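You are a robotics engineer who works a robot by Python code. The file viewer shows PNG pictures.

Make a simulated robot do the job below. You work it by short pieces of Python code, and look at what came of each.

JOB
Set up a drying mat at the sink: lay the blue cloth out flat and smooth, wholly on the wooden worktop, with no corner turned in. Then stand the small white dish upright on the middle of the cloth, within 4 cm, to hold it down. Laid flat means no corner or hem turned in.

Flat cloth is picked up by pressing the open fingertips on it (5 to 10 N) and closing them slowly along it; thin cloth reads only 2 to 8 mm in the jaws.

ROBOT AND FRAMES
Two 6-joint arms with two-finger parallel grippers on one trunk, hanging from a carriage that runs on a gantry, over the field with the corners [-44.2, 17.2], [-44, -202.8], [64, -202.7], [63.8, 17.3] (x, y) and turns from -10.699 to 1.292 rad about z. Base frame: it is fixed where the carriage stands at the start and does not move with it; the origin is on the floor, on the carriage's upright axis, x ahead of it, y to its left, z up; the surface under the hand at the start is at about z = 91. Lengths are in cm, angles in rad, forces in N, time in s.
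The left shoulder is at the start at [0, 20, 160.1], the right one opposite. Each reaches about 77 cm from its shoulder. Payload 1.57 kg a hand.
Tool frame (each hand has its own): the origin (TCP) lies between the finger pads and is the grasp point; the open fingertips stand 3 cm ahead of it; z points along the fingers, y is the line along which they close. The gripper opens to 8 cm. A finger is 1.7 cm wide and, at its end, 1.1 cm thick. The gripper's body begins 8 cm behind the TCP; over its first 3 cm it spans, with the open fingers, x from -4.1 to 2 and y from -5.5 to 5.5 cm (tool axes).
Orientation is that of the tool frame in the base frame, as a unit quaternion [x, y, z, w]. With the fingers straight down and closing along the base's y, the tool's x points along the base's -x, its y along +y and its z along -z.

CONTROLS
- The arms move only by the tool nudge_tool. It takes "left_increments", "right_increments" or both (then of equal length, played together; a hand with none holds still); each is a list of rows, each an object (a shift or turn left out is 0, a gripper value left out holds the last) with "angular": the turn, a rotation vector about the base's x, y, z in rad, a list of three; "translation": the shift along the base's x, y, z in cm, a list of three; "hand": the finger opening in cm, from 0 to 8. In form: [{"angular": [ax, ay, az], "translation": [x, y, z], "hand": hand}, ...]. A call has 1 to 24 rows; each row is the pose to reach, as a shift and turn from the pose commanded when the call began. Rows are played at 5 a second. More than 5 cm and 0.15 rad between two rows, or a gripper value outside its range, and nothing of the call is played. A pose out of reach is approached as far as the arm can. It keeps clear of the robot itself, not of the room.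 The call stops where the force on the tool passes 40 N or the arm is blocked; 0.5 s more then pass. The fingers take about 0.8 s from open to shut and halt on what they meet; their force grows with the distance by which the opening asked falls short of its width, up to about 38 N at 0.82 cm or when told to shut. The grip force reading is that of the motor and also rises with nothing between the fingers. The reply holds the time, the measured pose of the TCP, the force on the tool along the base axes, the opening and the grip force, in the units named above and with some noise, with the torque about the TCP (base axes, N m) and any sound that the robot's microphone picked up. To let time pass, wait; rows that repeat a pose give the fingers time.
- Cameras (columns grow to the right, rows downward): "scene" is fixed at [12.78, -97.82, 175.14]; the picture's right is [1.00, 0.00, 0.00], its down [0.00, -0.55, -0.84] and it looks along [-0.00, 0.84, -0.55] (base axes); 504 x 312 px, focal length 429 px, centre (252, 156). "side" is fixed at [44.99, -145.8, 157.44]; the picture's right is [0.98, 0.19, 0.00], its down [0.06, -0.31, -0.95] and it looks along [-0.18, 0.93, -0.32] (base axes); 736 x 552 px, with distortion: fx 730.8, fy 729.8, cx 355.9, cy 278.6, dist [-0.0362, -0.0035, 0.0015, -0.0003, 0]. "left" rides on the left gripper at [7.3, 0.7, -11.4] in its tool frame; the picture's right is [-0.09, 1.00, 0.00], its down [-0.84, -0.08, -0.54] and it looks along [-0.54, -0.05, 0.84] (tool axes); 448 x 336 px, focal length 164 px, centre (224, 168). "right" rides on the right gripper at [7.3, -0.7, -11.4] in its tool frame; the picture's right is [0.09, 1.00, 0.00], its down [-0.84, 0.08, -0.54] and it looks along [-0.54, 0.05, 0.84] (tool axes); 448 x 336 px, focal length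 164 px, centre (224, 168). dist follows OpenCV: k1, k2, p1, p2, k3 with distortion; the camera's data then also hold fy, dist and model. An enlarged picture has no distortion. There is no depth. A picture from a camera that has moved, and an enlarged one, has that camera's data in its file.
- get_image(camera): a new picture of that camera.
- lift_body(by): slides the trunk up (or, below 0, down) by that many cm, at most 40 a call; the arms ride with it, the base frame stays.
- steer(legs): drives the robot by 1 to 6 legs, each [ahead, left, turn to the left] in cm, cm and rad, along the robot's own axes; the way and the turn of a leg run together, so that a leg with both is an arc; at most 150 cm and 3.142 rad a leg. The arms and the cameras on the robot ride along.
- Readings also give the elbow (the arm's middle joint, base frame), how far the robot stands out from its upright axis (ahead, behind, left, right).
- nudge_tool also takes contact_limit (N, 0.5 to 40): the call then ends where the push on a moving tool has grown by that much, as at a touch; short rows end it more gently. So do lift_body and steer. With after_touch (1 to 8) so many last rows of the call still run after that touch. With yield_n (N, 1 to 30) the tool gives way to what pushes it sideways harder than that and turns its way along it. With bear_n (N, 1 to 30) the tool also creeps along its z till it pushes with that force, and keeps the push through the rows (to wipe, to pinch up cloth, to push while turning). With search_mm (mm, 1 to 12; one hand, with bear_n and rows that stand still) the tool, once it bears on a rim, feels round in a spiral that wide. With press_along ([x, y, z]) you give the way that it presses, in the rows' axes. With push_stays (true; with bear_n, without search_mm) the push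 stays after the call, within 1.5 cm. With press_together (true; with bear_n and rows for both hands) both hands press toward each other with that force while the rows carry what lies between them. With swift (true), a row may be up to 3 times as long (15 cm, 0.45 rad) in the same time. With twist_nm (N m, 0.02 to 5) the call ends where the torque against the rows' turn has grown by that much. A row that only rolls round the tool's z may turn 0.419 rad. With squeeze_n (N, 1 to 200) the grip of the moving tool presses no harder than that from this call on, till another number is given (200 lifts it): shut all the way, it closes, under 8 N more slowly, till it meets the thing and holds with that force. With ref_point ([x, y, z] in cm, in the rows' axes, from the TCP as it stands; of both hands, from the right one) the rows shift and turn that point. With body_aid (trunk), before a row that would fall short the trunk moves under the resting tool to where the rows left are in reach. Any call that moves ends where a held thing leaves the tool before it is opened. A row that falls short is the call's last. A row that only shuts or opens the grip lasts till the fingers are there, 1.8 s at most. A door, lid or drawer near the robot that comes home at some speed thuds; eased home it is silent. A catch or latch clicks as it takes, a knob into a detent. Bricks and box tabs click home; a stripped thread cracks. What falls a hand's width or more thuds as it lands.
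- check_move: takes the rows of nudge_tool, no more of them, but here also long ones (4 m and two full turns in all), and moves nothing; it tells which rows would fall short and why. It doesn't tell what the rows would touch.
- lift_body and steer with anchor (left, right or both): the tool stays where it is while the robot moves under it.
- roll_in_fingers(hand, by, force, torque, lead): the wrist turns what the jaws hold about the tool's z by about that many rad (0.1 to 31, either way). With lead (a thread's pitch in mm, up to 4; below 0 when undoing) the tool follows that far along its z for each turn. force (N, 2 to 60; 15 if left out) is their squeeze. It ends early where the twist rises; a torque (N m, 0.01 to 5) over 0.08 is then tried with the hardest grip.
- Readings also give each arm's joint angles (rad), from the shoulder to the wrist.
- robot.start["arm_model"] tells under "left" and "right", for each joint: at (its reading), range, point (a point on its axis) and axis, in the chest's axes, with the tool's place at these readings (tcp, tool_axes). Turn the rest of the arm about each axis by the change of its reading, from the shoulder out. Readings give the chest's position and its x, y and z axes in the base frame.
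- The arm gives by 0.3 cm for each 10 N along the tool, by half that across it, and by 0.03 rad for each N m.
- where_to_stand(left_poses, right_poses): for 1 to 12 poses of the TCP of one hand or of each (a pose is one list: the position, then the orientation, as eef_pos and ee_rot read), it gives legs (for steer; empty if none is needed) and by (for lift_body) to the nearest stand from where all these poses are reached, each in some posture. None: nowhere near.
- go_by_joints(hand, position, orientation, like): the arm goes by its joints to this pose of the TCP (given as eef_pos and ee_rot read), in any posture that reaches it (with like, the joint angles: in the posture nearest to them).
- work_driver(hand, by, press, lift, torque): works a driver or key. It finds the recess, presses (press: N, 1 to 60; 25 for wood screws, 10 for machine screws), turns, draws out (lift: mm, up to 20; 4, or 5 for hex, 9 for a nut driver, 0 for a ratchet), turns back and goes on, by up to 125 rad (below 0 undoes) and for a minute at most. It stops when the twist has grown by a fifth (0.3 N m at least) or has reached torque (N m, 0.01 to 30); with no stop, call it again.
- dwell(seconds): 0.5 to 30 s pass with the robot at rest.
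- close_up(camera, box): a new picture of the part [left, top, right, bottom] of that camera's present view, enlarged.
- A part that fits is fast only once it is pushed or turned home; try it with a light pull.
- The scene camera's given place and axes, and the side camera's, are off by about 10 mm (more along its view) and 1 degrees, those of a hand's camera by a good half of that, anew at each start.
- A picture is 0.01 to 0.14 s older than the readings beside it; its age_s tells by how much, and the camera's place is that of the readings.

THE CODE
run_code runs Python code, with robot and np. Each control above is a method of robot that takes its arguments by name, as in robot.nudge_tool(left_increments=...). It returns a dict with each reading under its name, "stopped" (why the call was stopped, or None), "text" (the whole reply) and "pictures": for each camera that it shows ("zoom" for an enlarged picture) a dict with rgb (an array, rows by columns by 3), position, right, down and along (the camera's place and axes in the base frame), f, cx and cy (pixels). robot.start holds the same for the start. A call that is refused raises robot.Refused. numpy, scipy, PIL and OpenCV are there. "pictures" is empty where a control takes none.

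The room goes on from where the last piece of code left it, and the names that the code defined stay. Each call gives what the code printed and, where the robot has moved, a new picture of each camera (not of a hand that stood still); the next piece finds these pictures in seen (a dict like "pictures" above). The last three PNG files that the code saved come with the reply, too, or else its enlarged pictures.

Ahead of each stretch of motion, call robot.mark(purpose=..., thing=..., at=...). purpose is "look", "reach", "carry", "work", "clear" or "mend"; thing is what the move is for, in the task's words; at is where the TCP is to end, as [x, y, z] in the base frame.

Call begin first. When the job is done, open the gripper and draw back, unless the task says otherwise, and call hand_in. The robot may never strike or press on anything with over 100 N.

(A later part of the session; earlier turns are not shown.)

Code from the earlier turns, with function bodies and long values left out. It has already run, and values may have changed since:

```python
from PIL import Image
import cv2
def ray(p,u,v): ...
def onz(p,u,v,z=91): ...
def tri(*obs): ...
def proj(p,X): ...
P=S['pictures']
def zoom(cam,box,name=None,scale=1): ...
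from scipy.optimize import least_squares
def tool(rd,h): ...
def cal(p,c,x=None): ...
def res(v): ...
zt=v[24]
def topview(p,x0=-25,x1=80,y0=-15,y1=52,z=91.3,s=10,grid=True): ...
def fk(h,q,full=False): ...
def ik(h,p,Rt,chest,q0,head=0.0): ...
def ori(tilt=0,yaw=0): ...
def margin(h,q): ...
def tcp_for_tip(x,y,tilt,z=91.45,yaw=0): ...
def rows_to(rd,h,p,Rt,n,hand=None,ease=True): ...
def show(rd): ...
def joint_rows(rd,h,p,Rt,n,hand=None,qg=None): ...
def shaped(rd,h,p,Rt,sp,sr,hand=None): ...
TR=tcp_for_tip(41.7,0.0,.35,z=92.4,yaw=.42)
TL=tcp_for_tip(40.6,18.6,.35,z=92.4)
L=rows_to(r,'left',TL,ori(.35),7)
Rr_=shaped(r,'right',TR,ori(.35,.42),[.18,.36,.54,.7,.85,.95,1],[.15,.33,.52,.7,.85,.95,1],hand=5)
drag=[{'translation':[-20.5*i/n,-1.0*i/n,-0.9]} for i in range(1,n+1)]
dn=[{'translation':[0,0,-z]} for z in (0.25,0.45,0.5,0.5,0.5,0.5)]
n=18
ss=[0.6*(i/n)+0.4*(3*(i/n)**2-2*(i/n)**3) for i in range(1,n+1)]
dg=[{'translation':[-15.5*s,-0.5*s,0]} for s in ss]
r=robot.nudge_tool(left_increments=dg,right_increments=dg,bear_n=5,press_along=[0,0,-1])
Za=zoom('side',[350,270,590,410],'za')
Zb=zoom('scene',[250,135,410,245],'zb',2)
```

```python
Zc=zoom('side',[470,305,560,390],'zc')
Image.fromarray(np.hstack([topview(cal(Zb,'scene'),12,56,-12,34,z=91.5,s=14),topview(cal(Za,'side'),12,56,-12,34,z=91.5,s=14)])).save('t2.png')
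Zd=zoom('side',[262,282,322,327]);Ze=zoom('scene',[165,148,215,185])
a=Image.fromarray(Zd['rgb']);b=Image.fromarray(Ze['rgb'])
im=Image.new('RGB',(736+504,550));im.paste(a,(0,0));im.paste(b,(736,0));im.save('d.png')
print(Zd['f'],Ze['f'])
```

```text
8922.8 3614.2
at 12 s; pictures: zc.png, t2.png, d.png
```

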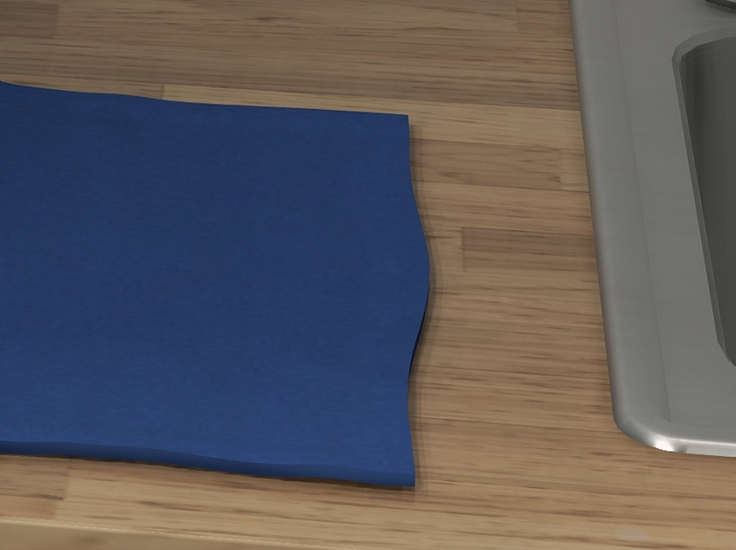

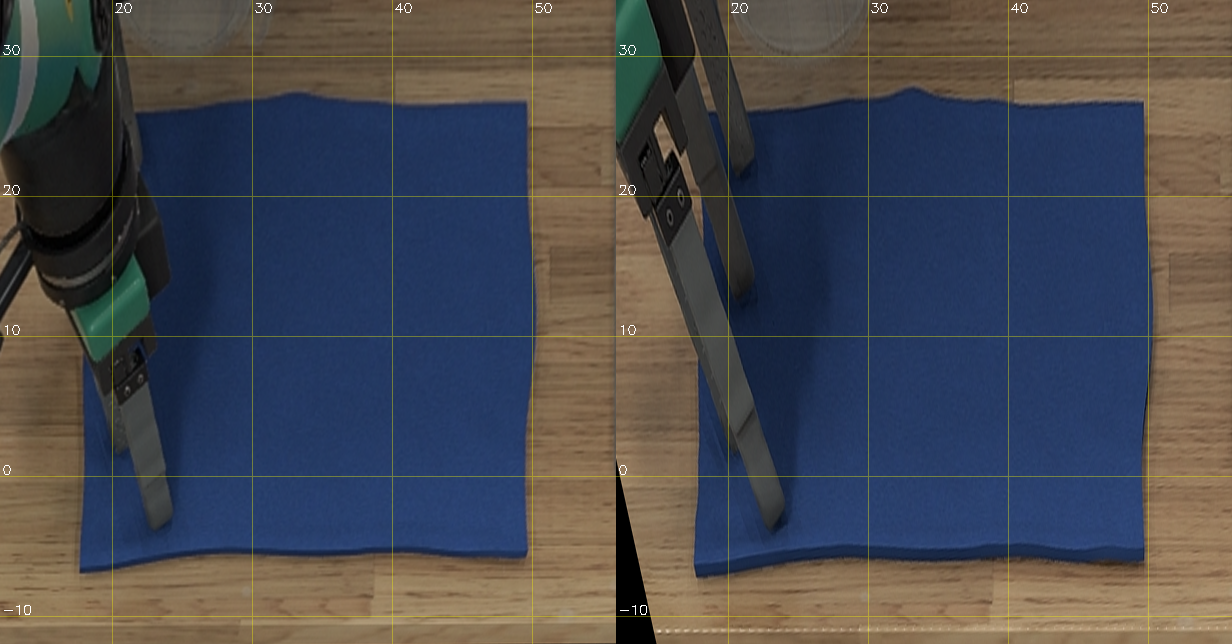

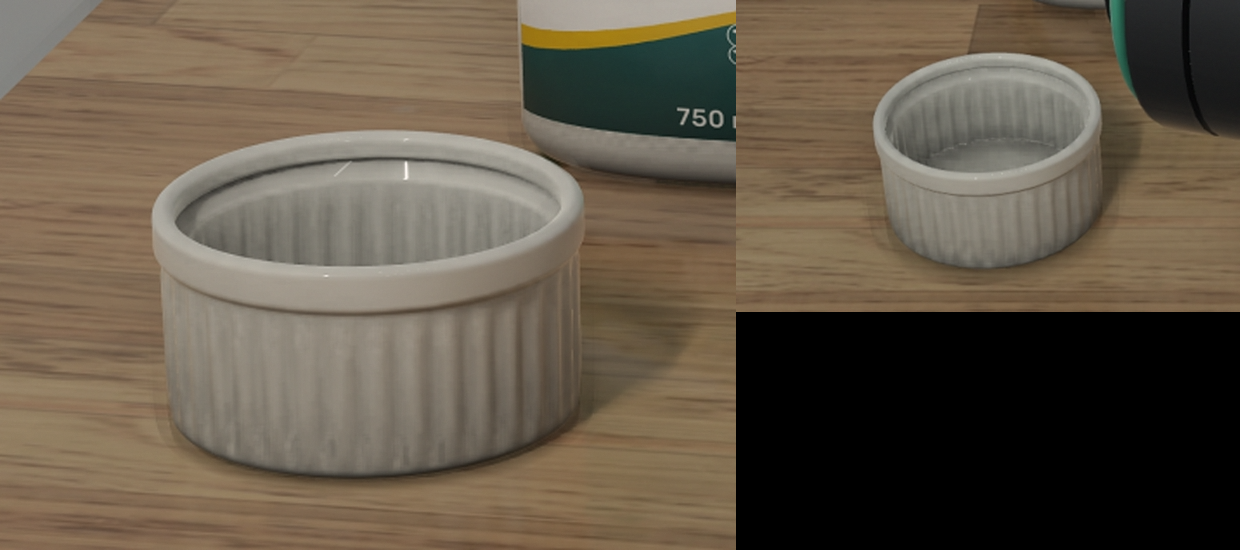

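```python
cd=cal(Zd,'side');ce=cal(Ze,'scene')
C,e=tri((cd,368,205),(ce,251,116));print('rim centre',C,e)
print('dia',433/Zd['f']*((C-cd['position'])@cd['along']),228/Ze['f']*((C-ce['position'])@ce['along']))
print('base near',onz(cd,370,477,zt),onz(ce,254,268,zt))
print('wall corner',onz(cal(P['scene'],'scene'),52,285,0),onz(cal(P['side'],'side'),105,515,0))
print(r['left_elbow'],r['right_elbow'])
ch=np.array(r['chest position'])
for tilt in (.25,.35,.45):
    for z in (96,99,101.5):
        q,e=ik('left',[20.15,17.4,z],ori(tilt),ch,r['left_joint angles']);print('L',tilt,z,q,round(e,2))
for tilt in (.35,.5,.6):
    for z in (99,101.5):
        q,e=ik('right',[21.3,-0.6,z],ori(tilt,.6),ch,r['right_joint angles']);print('R',tilt,z,q,round(e,2))
```

```text
rim centre [-7.51 21.66 95.86] [0.005415380040034987, 0.00541538004002368]
dia 8.986424270532408 8.96361496385659
base near [-6.71 18.53 91.07] [-7.3  18.12 91.07]
wall corner [-88.69  51.2    0.  ] [-88.05  49.13   0.  ]
[-1.71, 26.87, 132.57] [8.43, -21.99, 129.72]
L 0.25 96 [-0.43 -0.53  0.    1.59 -0.14 -0.83  0.51] 0.0
L 0.25 99 [-0.43 -0.59  0.    1.76 -0.13 -0.94  0.49] 0.0
L 0.25 101.5 [-0.38 -0.65  0.    1.87 -0.1  -0.96  0.42] 0.77
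L 0.35 96 [-0.64 -0.57  0.    1.56 -0.31 -0.73  0.85] 0.0
L 0.35 99 [-0.64 -0.63  0.    1.74 -0.28 -0.84  0.8 ] 0.0
L 0.35 101.5 [-0.64 -0.67  0.    1.87 -0.26 -0.93  0.77] 0.0
L 0.45 96 [-1.07 -0.58  0.    1.51 -0.57 -0.79  1.45] 0.0
L 0.45 99 [-1.07 -0.65  0.    1.69 -0.52 -0.88  1.37] 0.0
L 0.45 101.5 [-1.07 -0.7   0.    1.83 -0.48 -0.96  1.31] 0.01
R 0.35 99 [-1.18 -0.3   0.    1.56 -0.23 -0.96  0.68] 0.41
R 0.35 101.5 [-1.16 -0.36  0.    1.68 -0.21 -0.96  0.64] 1.58
R 0.5 99 [-1.32 -0.34  0.    1.54 -0.43 -0.85  0.95] 0.0
R 0.5 101.5 [-1.32 -0.38  0.    1.68 -0.4  -0.95  0.89] 0.0
R 0.6 99 [-1.42 -0.36  0.    1.49 -0.62 -0.79  1.18] 0.0
R 0.6 101.5 [-1.42 -0.4   0.    1.64 -0.56 -0.88  1.11] 0.0
at 12 s; pictures: none, as the robot has not moved
```

```python
sp=[.1,.28,.5,.72,.9,1];sr=[0,.1,.35,.65,.88,1]
L=shaped(r,'left',[20.0,17.6,101.0],ori(.33),sp,sr)
for x,w in zip(L,[8,8,7,5.8,4.6,4]): x['hand']=w
Rr_=shaped(r,'right',[21.3,-0.8,99.8],ori(.5,.6),sp,sr)
c=robot.check_move(left_increments=L,right_increments=Rr_);print(c['text'])
if 'every row' in c['text']:
    robot.mark(purpose='clear',thing='blue cloth',at=[20.0,17.6,101.0])
    r=robot.nudge_tool(left_increments=L,right_increments=Rr_);show(r)
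    if r['stopped'] is None:
        robot.mark(purpose='reach',thing='small white dish',at=[-7.8,17.5,96.0])
        r=robot.steer(legs=[[-8.2-r['left_eef_pos'][0],0,0]]);show(r)
```

```text
every row is in reach
stopped None
t 13.2
left_eef_pos [19.6, 17.74, 100.89]
left_ee_rot [-0.001, 0.987, -0.001, 0.162]
left_force [0.3, 0.3, 0.2]
left_width 3.98
left_finger_force 0.1
left_joint angles [-0.559, -0.672, 0.0, 1.847, -0.215, -0.909, 0.67]
right_eef_pos [21.01, -0.75, 99.59]
right_ee_rot [-0.282, 0.928, 0.07, 0.232]
right_force [0.1, 0.4, 0.0]
right_width 5.0
right_joint angles [-1.33, -0.354, 0.0, 1.578, -0.419, -0.892, 0.949]
robot x, y, heading [8.97, 0.2, 0.004]
chest position [8.92, 0.02, 160.12]
stopped None
t 15.3
left_eef_pos [-8.15, 17.69, 100.8]
left_ee_rot [-0.003, 0.987, 0.0, 0.163]
left_force [-0.9, -0.6, -0.6]
left_width 3.98
left_finger_force 0.1
left_joint angles [-0.569, -0.672, 0.0, 1.847, -0.22, -0.909, 0.681]
right_eef_pos [-6.68, -0.82, 99.63]
right_ee_rot [-0.286, 0.927, 0.072, 0.233]
right_force [-0.5, -1.0, -0.3]
right_width 5.0
right_joint angles [-1.33, -0.354, 0.0, 1.578, -0.421, -0.892, 0.949]
robot x, y, heading [-18.84, -0.05, 0.009]
chest position [-18.83, -0.13, 160.18]
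at 15 s; pictures: scene, right, left, side
```

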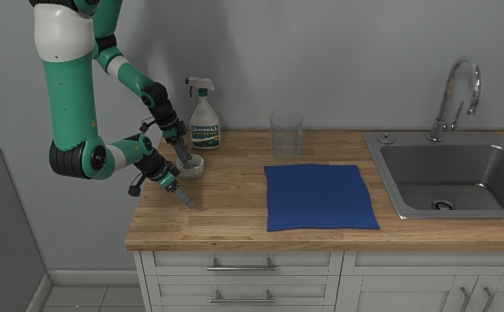

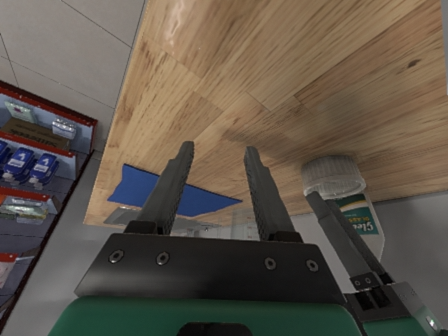

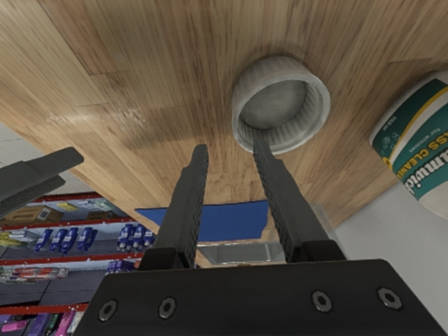

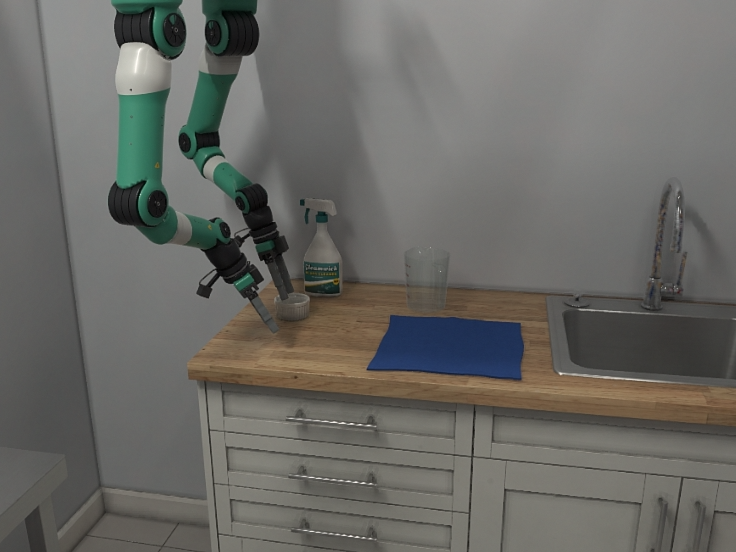

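```python
cl=cal(seen['left'],'left')
Zf=zoom('left',[170,40,350,175])
im=Zf['rgb'].copy();cf=cal(Zf,'left')
for a in np.linspace(0,2*np.pi,36,endpoint=False):
    u=proj(cf,[C[0]+4.5*np.cos(a),C[1]+4.5*np.sin(a),95.7]);cv2.circle(im,tuple(int(round(t)) for t in u),1,(255,0,0),-1)
pl,Rl=tool(r,'left')
for sy in (-1,1):
    for sx in (-.85,.85):
        u=proj(cf,pl+Rl@[sx,sy*2,3]);cv2.circle(im,tuple(int(round(t)) for t in u),1,(0,255,0),-1)
Image.fromarray(im).resize((im.shape[1]*2,im.shape[0]*2),Image.LANCZOS).save('f.png')
Zg=zoom('side',[355,290,545,400],'zg')
Zh=zoom('side',[240,250,340,335],'zh')
```

```text
at 15 s; pictures: f.png, zg.png, zh.png
```

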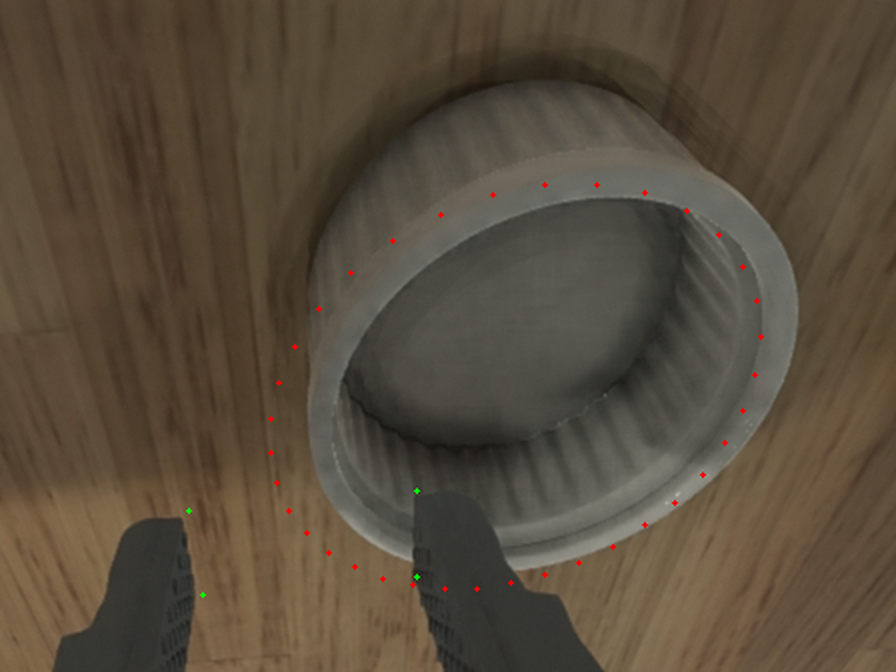

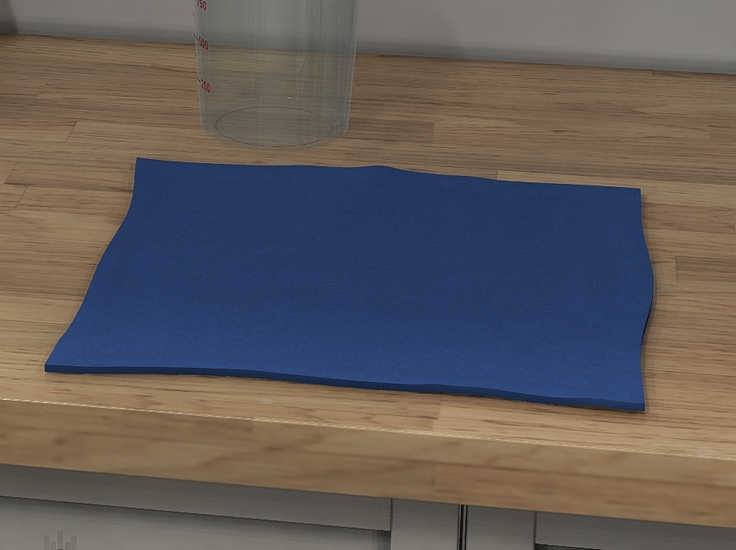

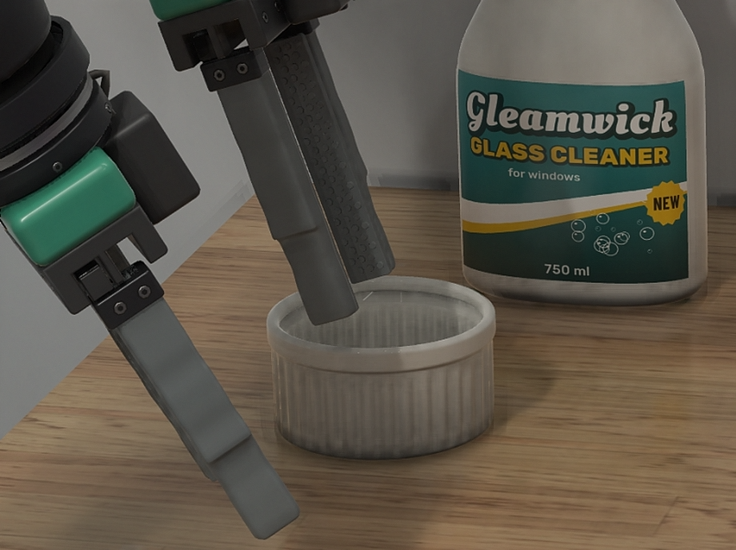

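```python
outer=[(308,410),(316,465),(345,517),(400,555),(540,568),(620,543),(700,492),(770,410),(797,320),(785,255),(750,203)]
inner=[(333,420),(345,372),(400,295),(480,232),(560,203),(620,197),(700,217),(750,265),(763,310)]
def fitc(pts,z):
    X=np.array([onz(cf,u/2,v/2,z) for u,v in pts])[:,:2]
    s=least_squares(lambda c:np.linalg.norm(X-c[:2],axis=1)-c[2],[-7.5,22,4]);return s.x,np.abs(s.fun).max()
for z in (95.4,95.7,96.0): print(z,fitc(outer,z),fitc(inner,z))
ch_=cal(Zh,'side');print('side check: near finger tip predicted',proj(ch_,pl+Rl@[0,-3,3]),'seen (335,319)')
cr=cal(seen['right'],'right');print('right cam rim',tri((cr,335,185),(cf,550/2,365/2)))
```

```text
95.4 (array([-7.59, 22.46,  4.47]), np.float64(0.05973704126041923)) (array([-7.59, 22.43,  3.98]), np.float64(0.06866631250289723))
95.7 (array([-7.82, 22.35,  4.37]), np.float64(0.058358578301971775)) (array([-7.82, 22.32,  3.89]), np.float64(0.06708180144335518))
96.0 (array([-8.05, 22.23,  4.27]), np.float64(0.056980116100318945)) (array([-8.05, 22.21,  3.8 ]), np.float64(0.06549728856116221))
side check: near finger tip predicted [334.62 324.07] seen (335,319)
right cam rim (array([-8.32, 22.6 , 94.93]), [0.013459357823959838, 0.013459357823967733])
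at 15 s; pictures: none, as the robot has not moved
```

```python
G=[-8.0,18.1,96.1]
L=rows_to(r,'left',G,ori(.33),6,hand=3.2)
c=robot.check_move(left_increments=L);print(c['text'])
robot.mark(purpose='reach',thing='small white dish',at=G)
r=robot.nudge_tool(left_increments=L);show(r)
if r['stopped'] is None and abs(r['left_force'][2])<3:
    r=robot.nudge_tool(left_increments=[{'hand':0}],squeeze_n=25);show(r)
Zh=zoom('side',[240,250,340,335],'zh')
```

```text
every row is in reach
stopped None
t 17.1
left_eef_pos [-7.96, 18.13, 96.13]
left_ee_rot [0.001, 0.987, -0.001, 0.162]
left_force [0.3, 0.2, 0.1]
left_width 3.15
left_finger_force 0.0
left_joint angles [-0.428, -0.585, 0.0, 1.583, -0.199, -0.707, 0.553]
right_eef_pos [-6.71, -0.81, 99.63]
right_ee_rot [-0.286, 0.927, 0.072, 0.233]
right_force [-0.3, -0.5, 0.6]
right_width 5.0
right_joint angles [-1.33, -0.354, 0.0, 1.578, -0.421, -0.892, 0.949]
robot x, y, heading [-18.89, -0.05, 0.009]
chest position [-18.87, -0.13, 160.18]
stopped None
t 18.5
left_eef_pos [-7.99, 18.24, 96.27]
left_ee_rot [0.002, 0.987, 0.002, 0.164]
left_force [0.5, 0.0, 3.2]
left_width 0.7
left_finger_force 22.4
left_joint angles [-0.431, -0.585, 0.0, 1.587, -0.209, -0.712, 0.562]
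right_eef_pos [-6.7, -0.83, 99.63]
right_ee_rot [-0.286, 0.927, 0.072, 0.233]
right_force [0.0, -0.9, 0.1]
right_width 5.0
right_joint angles [-1.33, -0.354, 0.0, 1.578, -0.421, -0.892, 0.949]
robot x, y, heading [-18.89, -0.05, 0.009]
chest position [-18.87, -0.13, 160.19]
at 18 s; pictures: scene, left, side, zh.png
```

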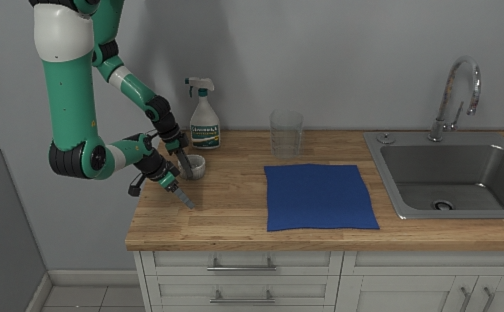

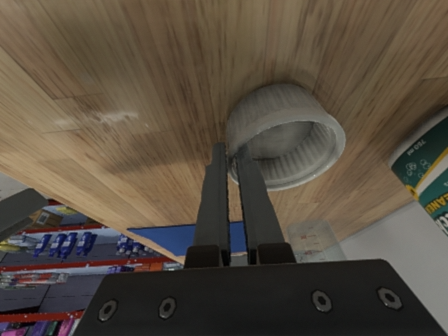

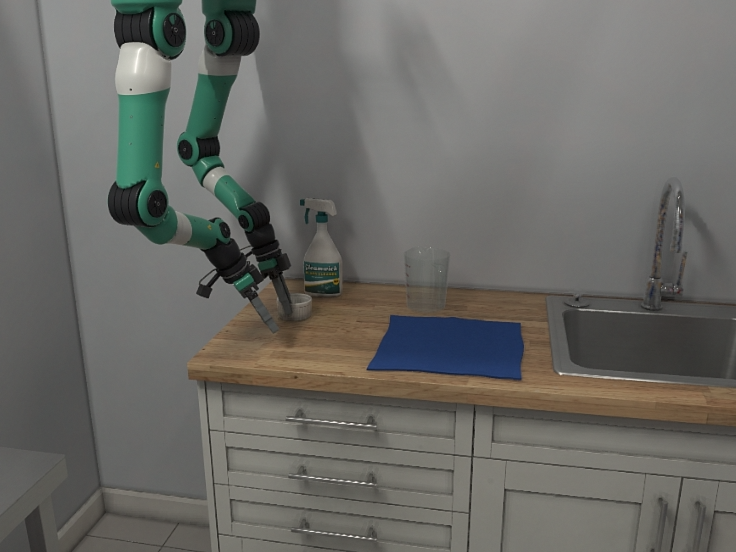

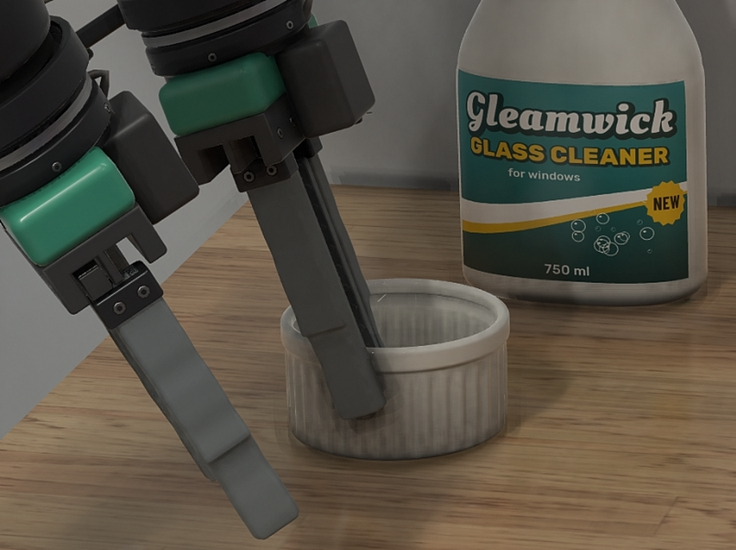

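```python
robot.mark(purpose='carry',thing='small white dish',at=[32.85,6.2,96.6])
r=robot.nudge_tool(left_increments=[{'translation':[0.3*s,0,4.0*s]} for s in (.12,.35,.62,.85,1)]);show(r)
Zh=zoom('side',[245,245,345,330],'zh')
Zi=zoom('scene',[160,130,230,190],'zi',2)
```

```text
stopped None
t 20.1
left_eef_pos [-7.71, 18.04, 100.21]
left_ee_rot [0.001, 0.987, 0.0, 0.163]
left_force [-0.5, -0.7, -1.7]
left_width 0.6
left_finger_force 32.2
left_joint angles [-0.435, -0.656, 0.0, 1.812, -0.176, -0.862, 0.522]
right_eef_pos [-6.71, -0.82, 99.64]
right_ee_rot [-0.286, 0.927, 0.072, 0.233]
right_force [0.0, 0.2, 0.4]
right_width 5.0
right_joint angles [-1.33, -0.354, 0.0, 1.578, -0.421, -0.892, 0.949]
robot x, y, heading [-18.89, -0.05, 0.009]
chest position [-18.87, -0.13, 160.18]
at 20 s; pictures: scene, left, side, zh.png, zi.png
```

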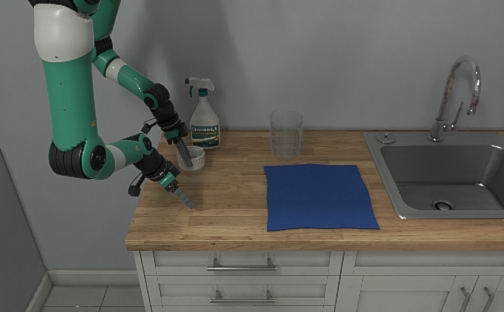

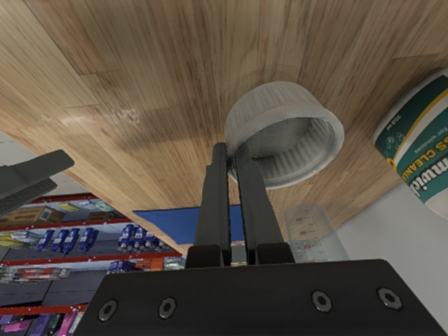

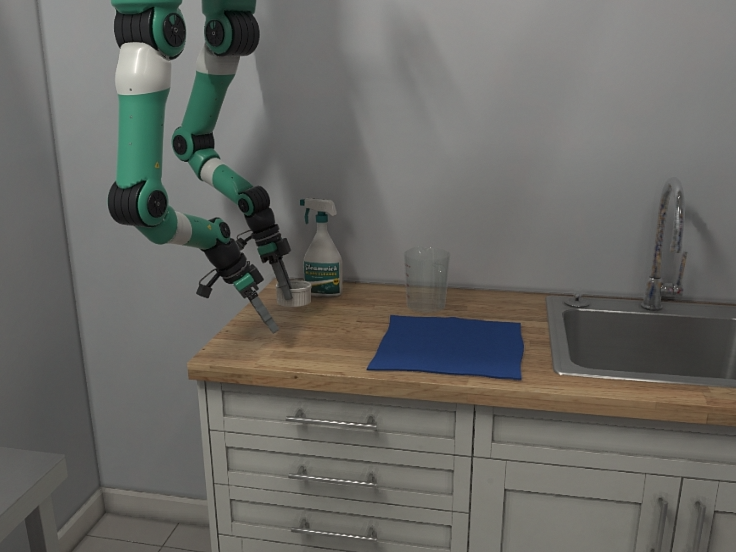

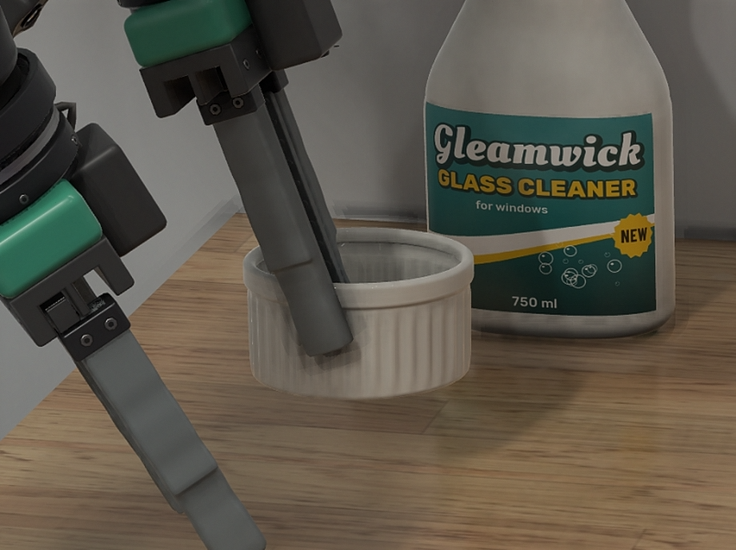

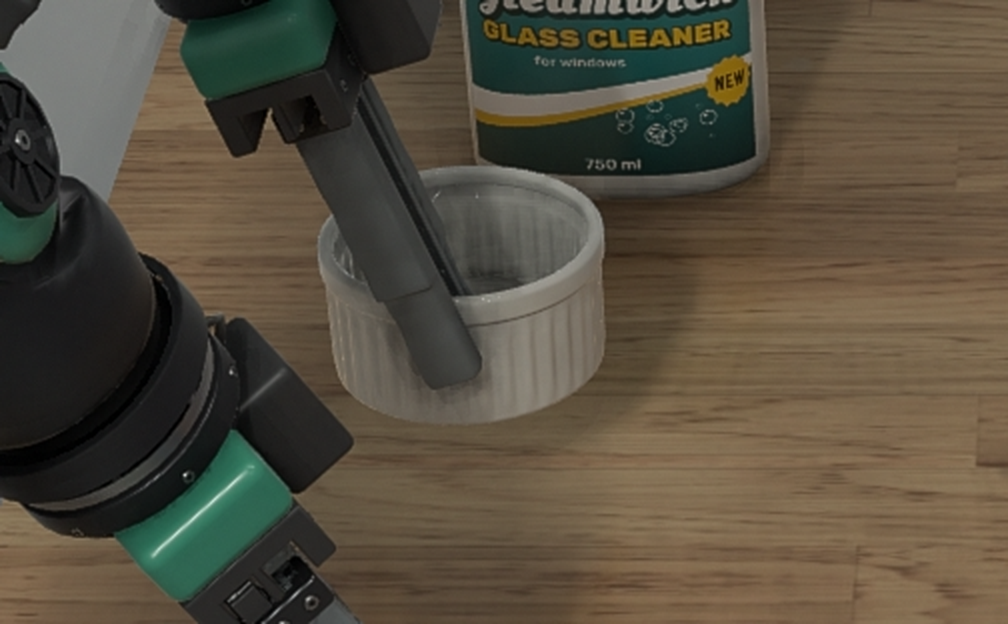

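```python
Cd,e=tri((cal(Zh,'side'),358,257),(cal(Zi,'scene'),461/2,238/2));print(Cd,e)
off=Cd[:2]-np.array(r['left_eef_pos'][:2]);print('offset',off)
cg=cal(Zg,'side')
K=np.array([onz(cg,*uv,91.5) for uv in [(45,365),(137,157),(640,189),(644,403)]]);print(K,K.mean(0))
MID=np.array([33.7,10.3]);tgt=MID-off
d=tgt-np.array(r['left_eef_pos'][:2]);hd=r['robot x, y, heading'][2]
leg=[float(d[0]*np.cos(hd)+d[1]*np.sin(hd)),float(-d[0]*np.sin(hd)+d[1]*np.cos(hd)),0];print(leg)
robot.mark(purpose='carry',thing='small white dish',at=[float(tgt[0]),float(tgt[1]),96.7])
r=robot.steer(legs=[leg]);show(r)
Zg2=zoom('side',[355,270,545,400],'zg')
```

```text
[-6.74 20.74 99.96] [0.028454953119505688, 0.028454953119509834]
offset [0.97 2.7 ]
[[17.25 -6.39 91.5 ]
 [16.99 26.45 91.5 ]
 [49.42 26.71 91.5 ]
 [49.5  -5.03 91.5 ]] [33.29 10.44 91.5 ]
[40.34465997739033, -10.801895855468041, 0]
stopped None
t 22.8
left_eef_pos [32.53, 7.51, 100.1]
left_ee_rot [0.003, 0.986, -0.001, 0.164]
left_force [-0.5, 0.0, -1.6]
left_width 0.61
left_finger_force 31.8
left_joint angles [-0.435, -0.656, 0.0, 1.808, -0.176, -0.859, 0.522]
right_eef_pos [33.49, -11.43, 99.57]
right_ee_rot [-0.283, 0.928, 0.07, 0.232]
right_force [-1.0, -0.4, -0.7]
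right_width 5.0
right_joint angles [-1.33, -0.354, 0.0, 1.578, -0.419, -0.892, 0.949]
robot x, y, heading [21.46, -10.4, 0.003]
chest position [21.48, -10.47, 160.09]
at 23 s; pictures: scene, right, left, side, zg.png
```

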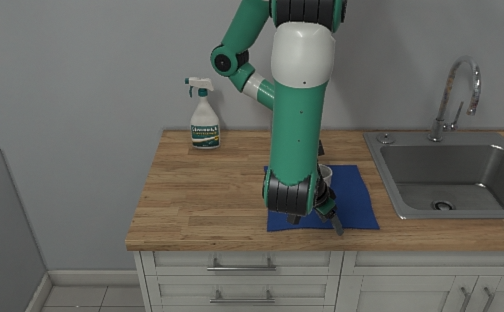

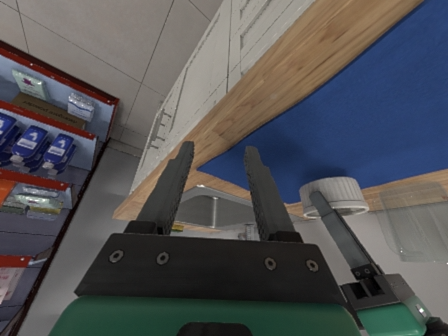

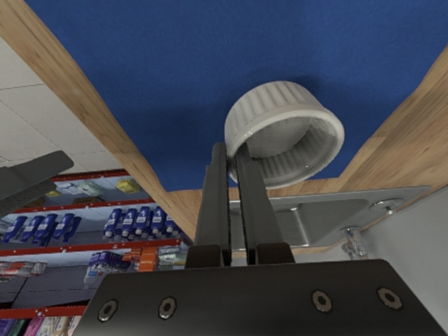

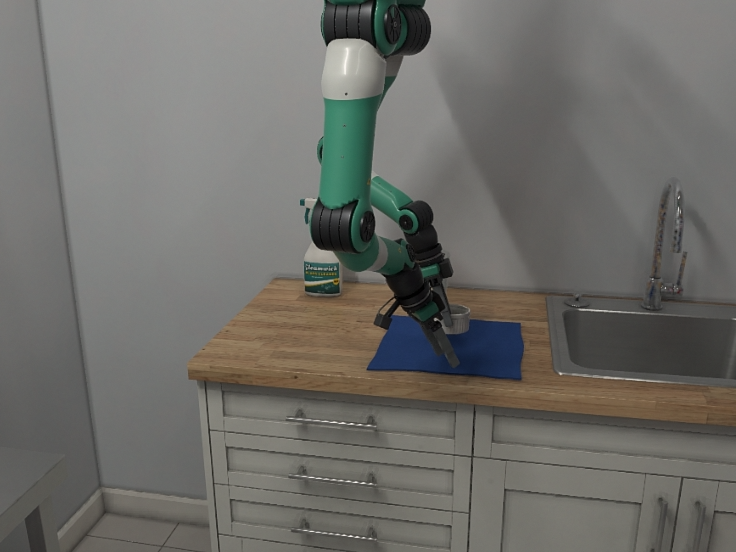

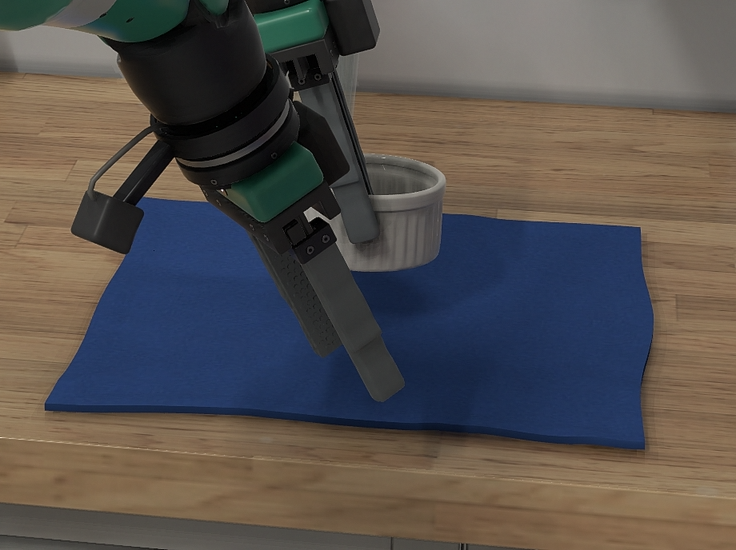

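```python
p0,R0=tool(r,'left')
dxy=np.array([32.6,6.3])-p0[:2];dz=96.2-p0[2]
zs=[.4,.9,1.4,1.9,2.35,2.7,3.0,3.2,3.4,3.6,3.75,-dz]
L=[]
for i,z in enumerate(zs):
    s=min(1,(i+1)/6)
    L.append({'translation':[float(dxy[0]*s),float(dxy[1]*s),-float(z)],'angular':[0.03*s,0,0]})
print(robot.check_move(left_increments=L)['text'])
robot.mark(purpose='carry',thing='small white dish',at=[32.6,6.3,96.5])
r=robot.nudge_tool(left_increments=L,contact_limit=3);show(r);print(r['left_torque'])
Zg2=zoom('side',[410,290,500,360],'zg')
```

```text
every row is in reach
stopped stopped in row 12 (left hand): the force on the tool changed by as much as was asked; the commanded pose now lies on the row's line, as far along as the tool got
t 25.8
left_eef_pos [32.57, 6.19, 96.81]
left_ee_rot [0.005, 0.986, 0.016, 0.164]
left_force [0.0, 0.8, 0.1]
left_width 0.61
left_finger_force 32.4
left_joint angles [-0.773, -0.562, 0.0, 1.609, -0.332, -0.855, 0.955]
right_eef_pos [33.54, -11.49, 99.62]
right_ee_rot [-0.283, 0.928, 0.07, 0.232]
right_force [-0.1, 0.0, 0.6]
right_width 5.0
right_joint angles [-1.33, -0.354, 0.0, 1.578, -0.421, -0.892, 0.949]
robot x, y, heading [21.5, -10.42, 0.003]
chest position [21.52, -10.64, 160.11]
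[0.01, 0.0, -0.01]
at 26 s; pictures: scene, left, side, zg.png
```

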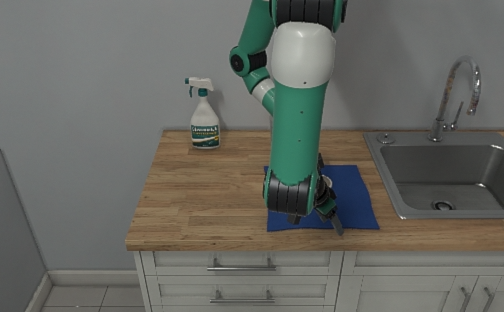

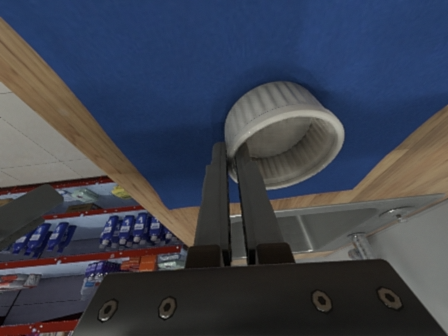

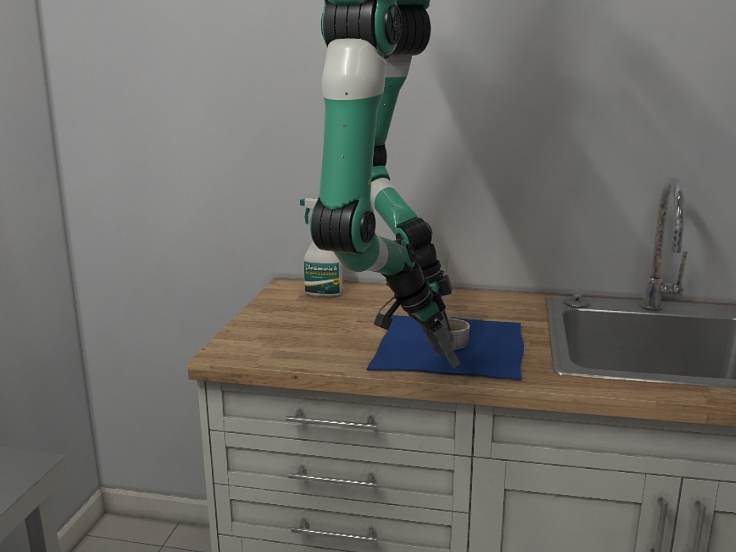

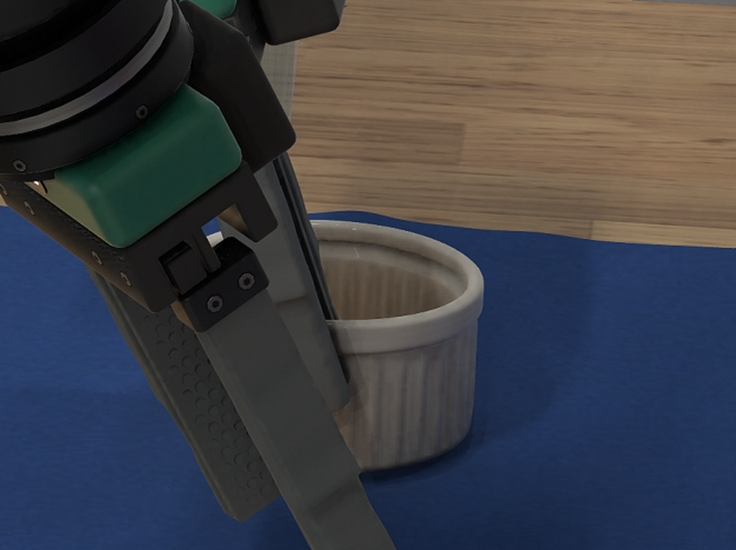

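```python
up=[{'translation':[-0.3*s,0,5.2*s],'angular':[0,-0.04*s,0],'hand':w} for s,w in zip((.1,.3,.55,.78,.93,1),(3.4,3.4,3.4,3.6,5,6))]
L=[{'hand':3.4}]+up
c=robot.check_move(left_increments=L);print(c['text'])
if 'every row' in c['text']:
    robot.mark(purpose='clear',thing='small white dish',at=[32.3,6.2,102.0])
    r=robot.nudge_tool(left_increments=L);show(r)
```

```text
left hand would fall short: row 6, 7 (row 6: joint 5 at its end (1 is at the shoulder); short by 0.9 cm and 0.0 rad; another posture of the arm reaches the last pose; with body_aid the robot looks for a place from which the rows are in reach)
at 26 s; pictures: scene, side
```

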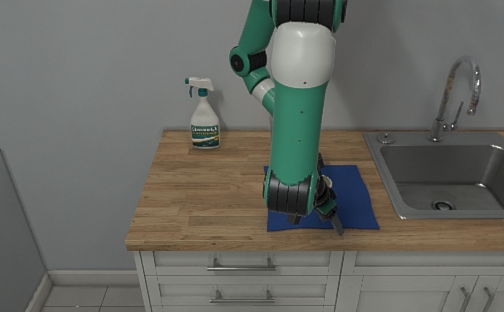

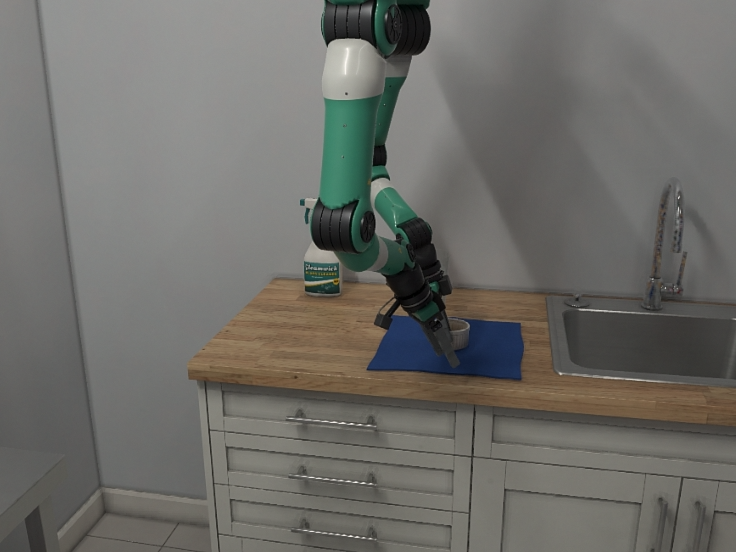

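```python
ok=None
for rx,ry in [(-.10,-.03),(-.14,-.03),(-.14,-.08),(-.2,-.08)]:
    up=[{'translation':[0,0,6.2*s],'angular':[rx*t,ry*t,0],'hand':w} for s,t,w in zip((.1,.3,.55,.78,.93,1),(0,.15,.45,.75,.93,1),(3.4,3.4,3.4,4,6.5,8))]
    L=[{'hand':3.4}]+up
    c=robot.check_move(left_increments=L);print(rx,ry,c['text'])
    if 'every row' in c['text']: ok=L;break
if ok:
    robot.mark(purpose='clear',thing='small white dish',at=[32.6,6.2,103.0])
    r=robot.nudge_tool(left_increments=ok);show(r)
    Zg2=zoom('side',[355,270,545,400],'zg')
```

```text
-0.1 -0.03 every row is in reach
stopped None
t 28.1
left_eef_pos [32.49, 6.29, 103.03]
left_ee_rot [-0.002, 0.983, -0.035, 0.178]
left_force [-0.2, 0.2, -1.3]
left_width 7.98
left_finger_force 0.0
left_joint angles [-0.468, -0.721, 0.0, 1.946, -0.126, -0.876, 0.532]
right_eef_pos [33.53, -11.5, 99.62]
right_ee_rot [-0.283, 0.928, 0.07, 0.232]
right_force [-0.1, 0.1, -0.2]
right_width 5.0
right_joint angles [-1.33, -0.354, 0.0, 1.578, -0.419, -0.892, 0.949]
robot x, y, heading [21.5, -10.42, 0.003]
chest position [21.51, -10.65, 160.12]
at 28 s; pictures: scene, left, side, zg.png
```

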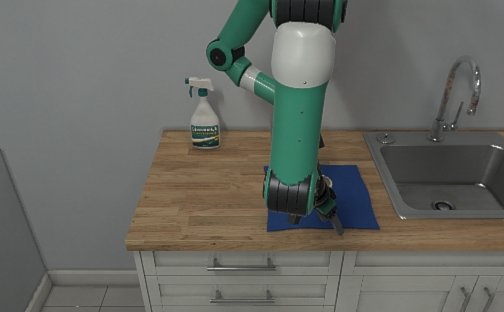

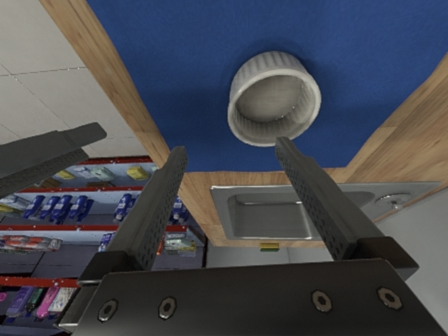

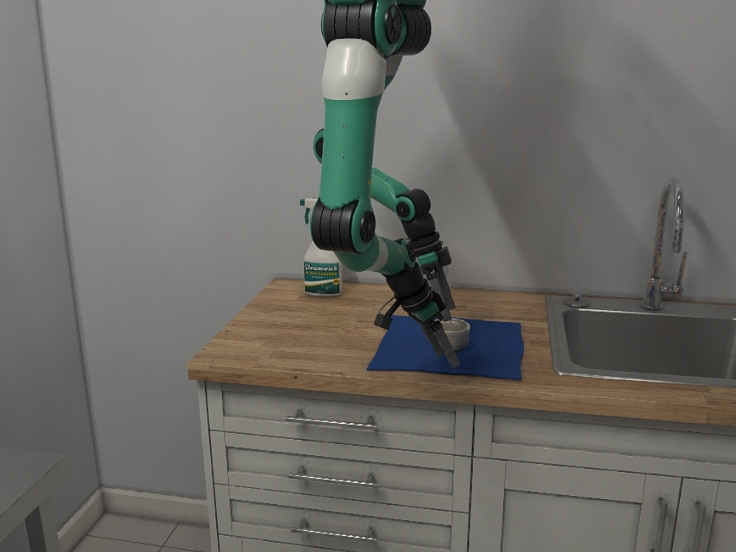

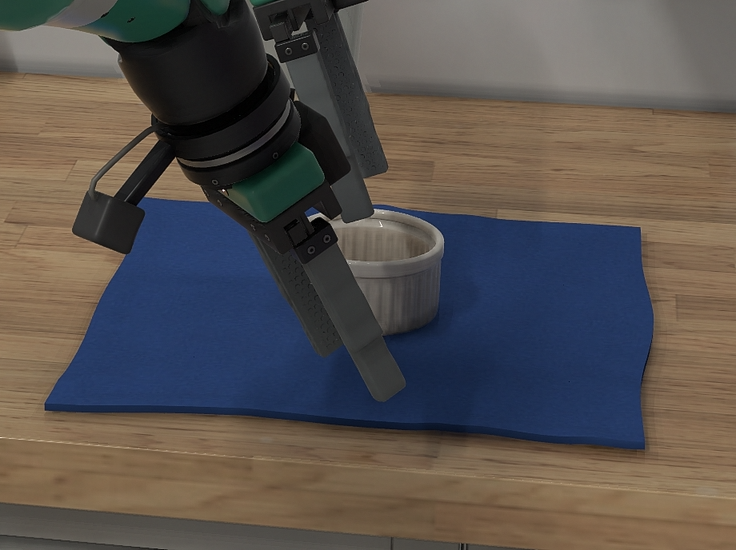

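```python
robot.mark(purpose='clear',thing='blue cloth',at=[6.5,6.2,103.0])
r=robot.steer(legs=[[-26,0,0]]);show(r)
Za=zoom('side',[355,240,565,400],'za')
Zb=zoom('scene',[250,135,410,245],'zb',2)
Image.fromarray(np.hstack([topview(cal(Zb,'scene'),12,58,-12,34,z=91.5,s=13),topview(cal(Za,'side'),12,58,-12,34,z=91.5,s=13)])).save('t2.png')
```

```text
stopped None
t 30.2
left_eef_pos [6.6, 6.32, 103.03]
left_ee_rot [-0.004, 0.983, -0.033, 0.179]
left_force [0.0, 0.3, -0.9]
left_width 7.98
left_finger_force 0.0
left_joint angles [-0.466, -0.721, 0.0, 1.946, -0.126, -0.876, 0.532]
right_eef_pos [7.81, -11.42, 99.56]
right_ee_rot [-0.286, 0.927, 0.072, 0.233]
right_force [-0.1, 1.0, -0.6]
right_width 5.0
right_joint angles [-1.33, -0.354, 0.0, 1.578, -0.421, -0.892, 0.949]
robot x, y, heading [-4.27, -10.81, 0.005]
chest position [-4.24, -10.72, 160.13]
at 30 s; pictures: scene, right, left, side, za.png, zb.png, t2.png
```

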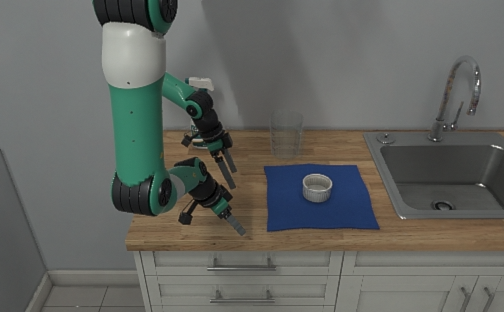

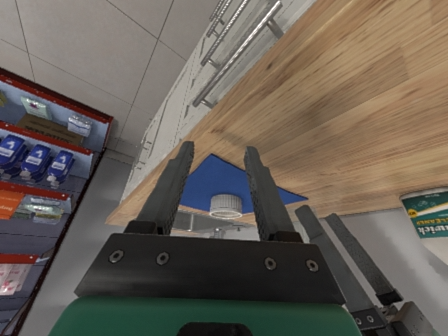

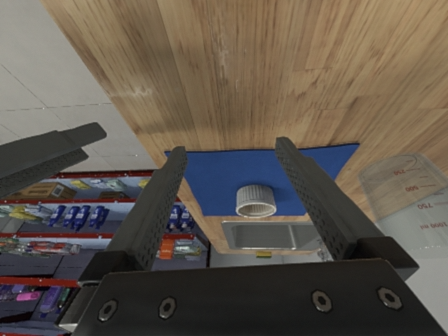

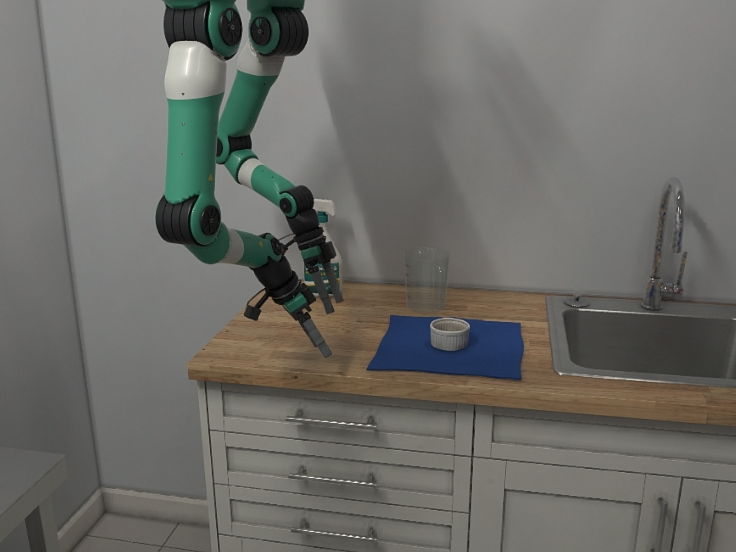

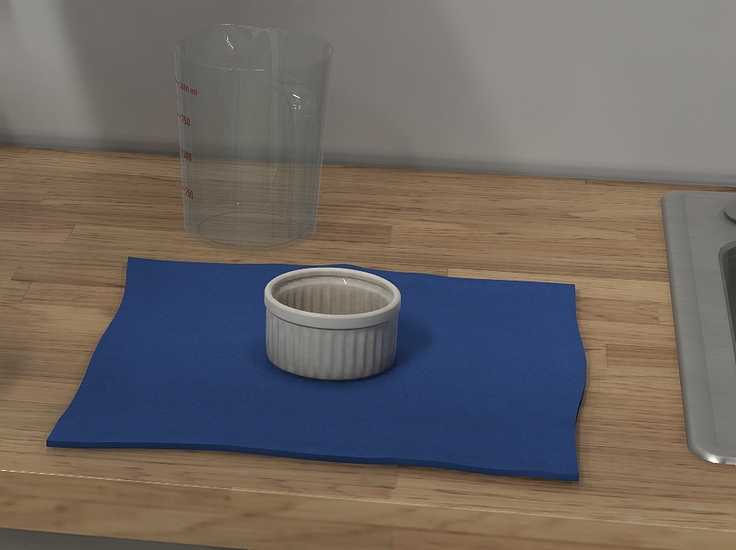

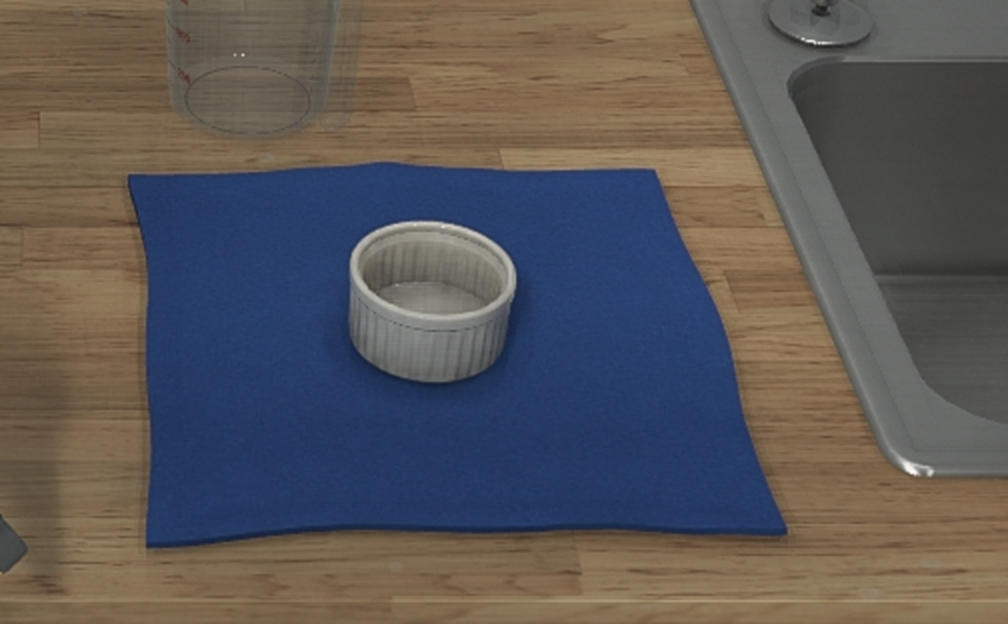

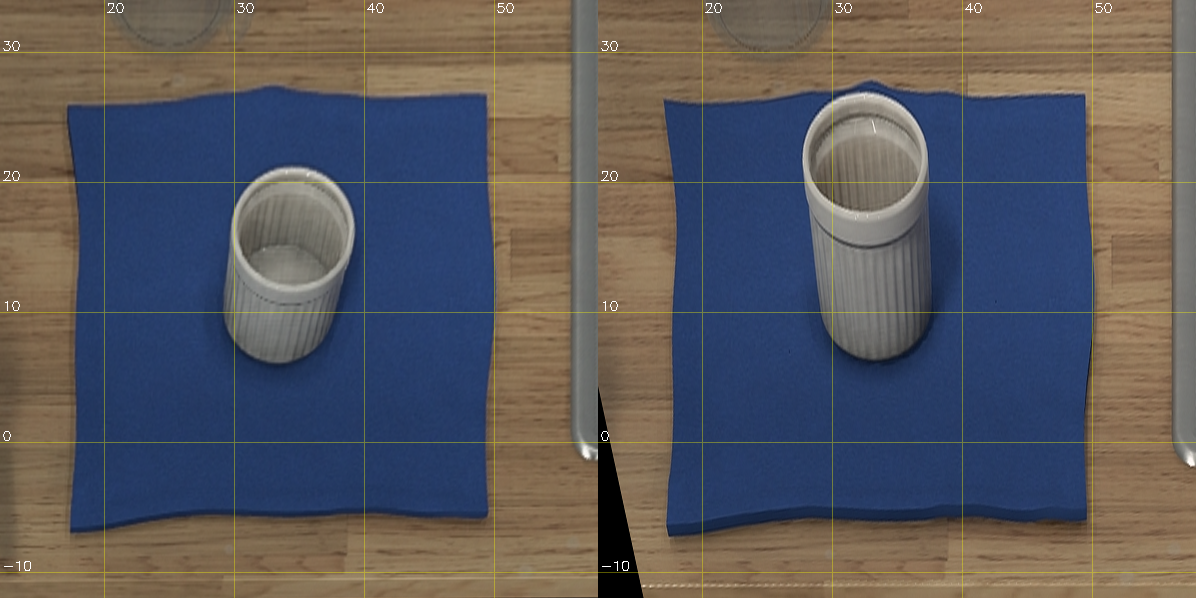

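Request:
hand_in()

```text
Handed in.
```

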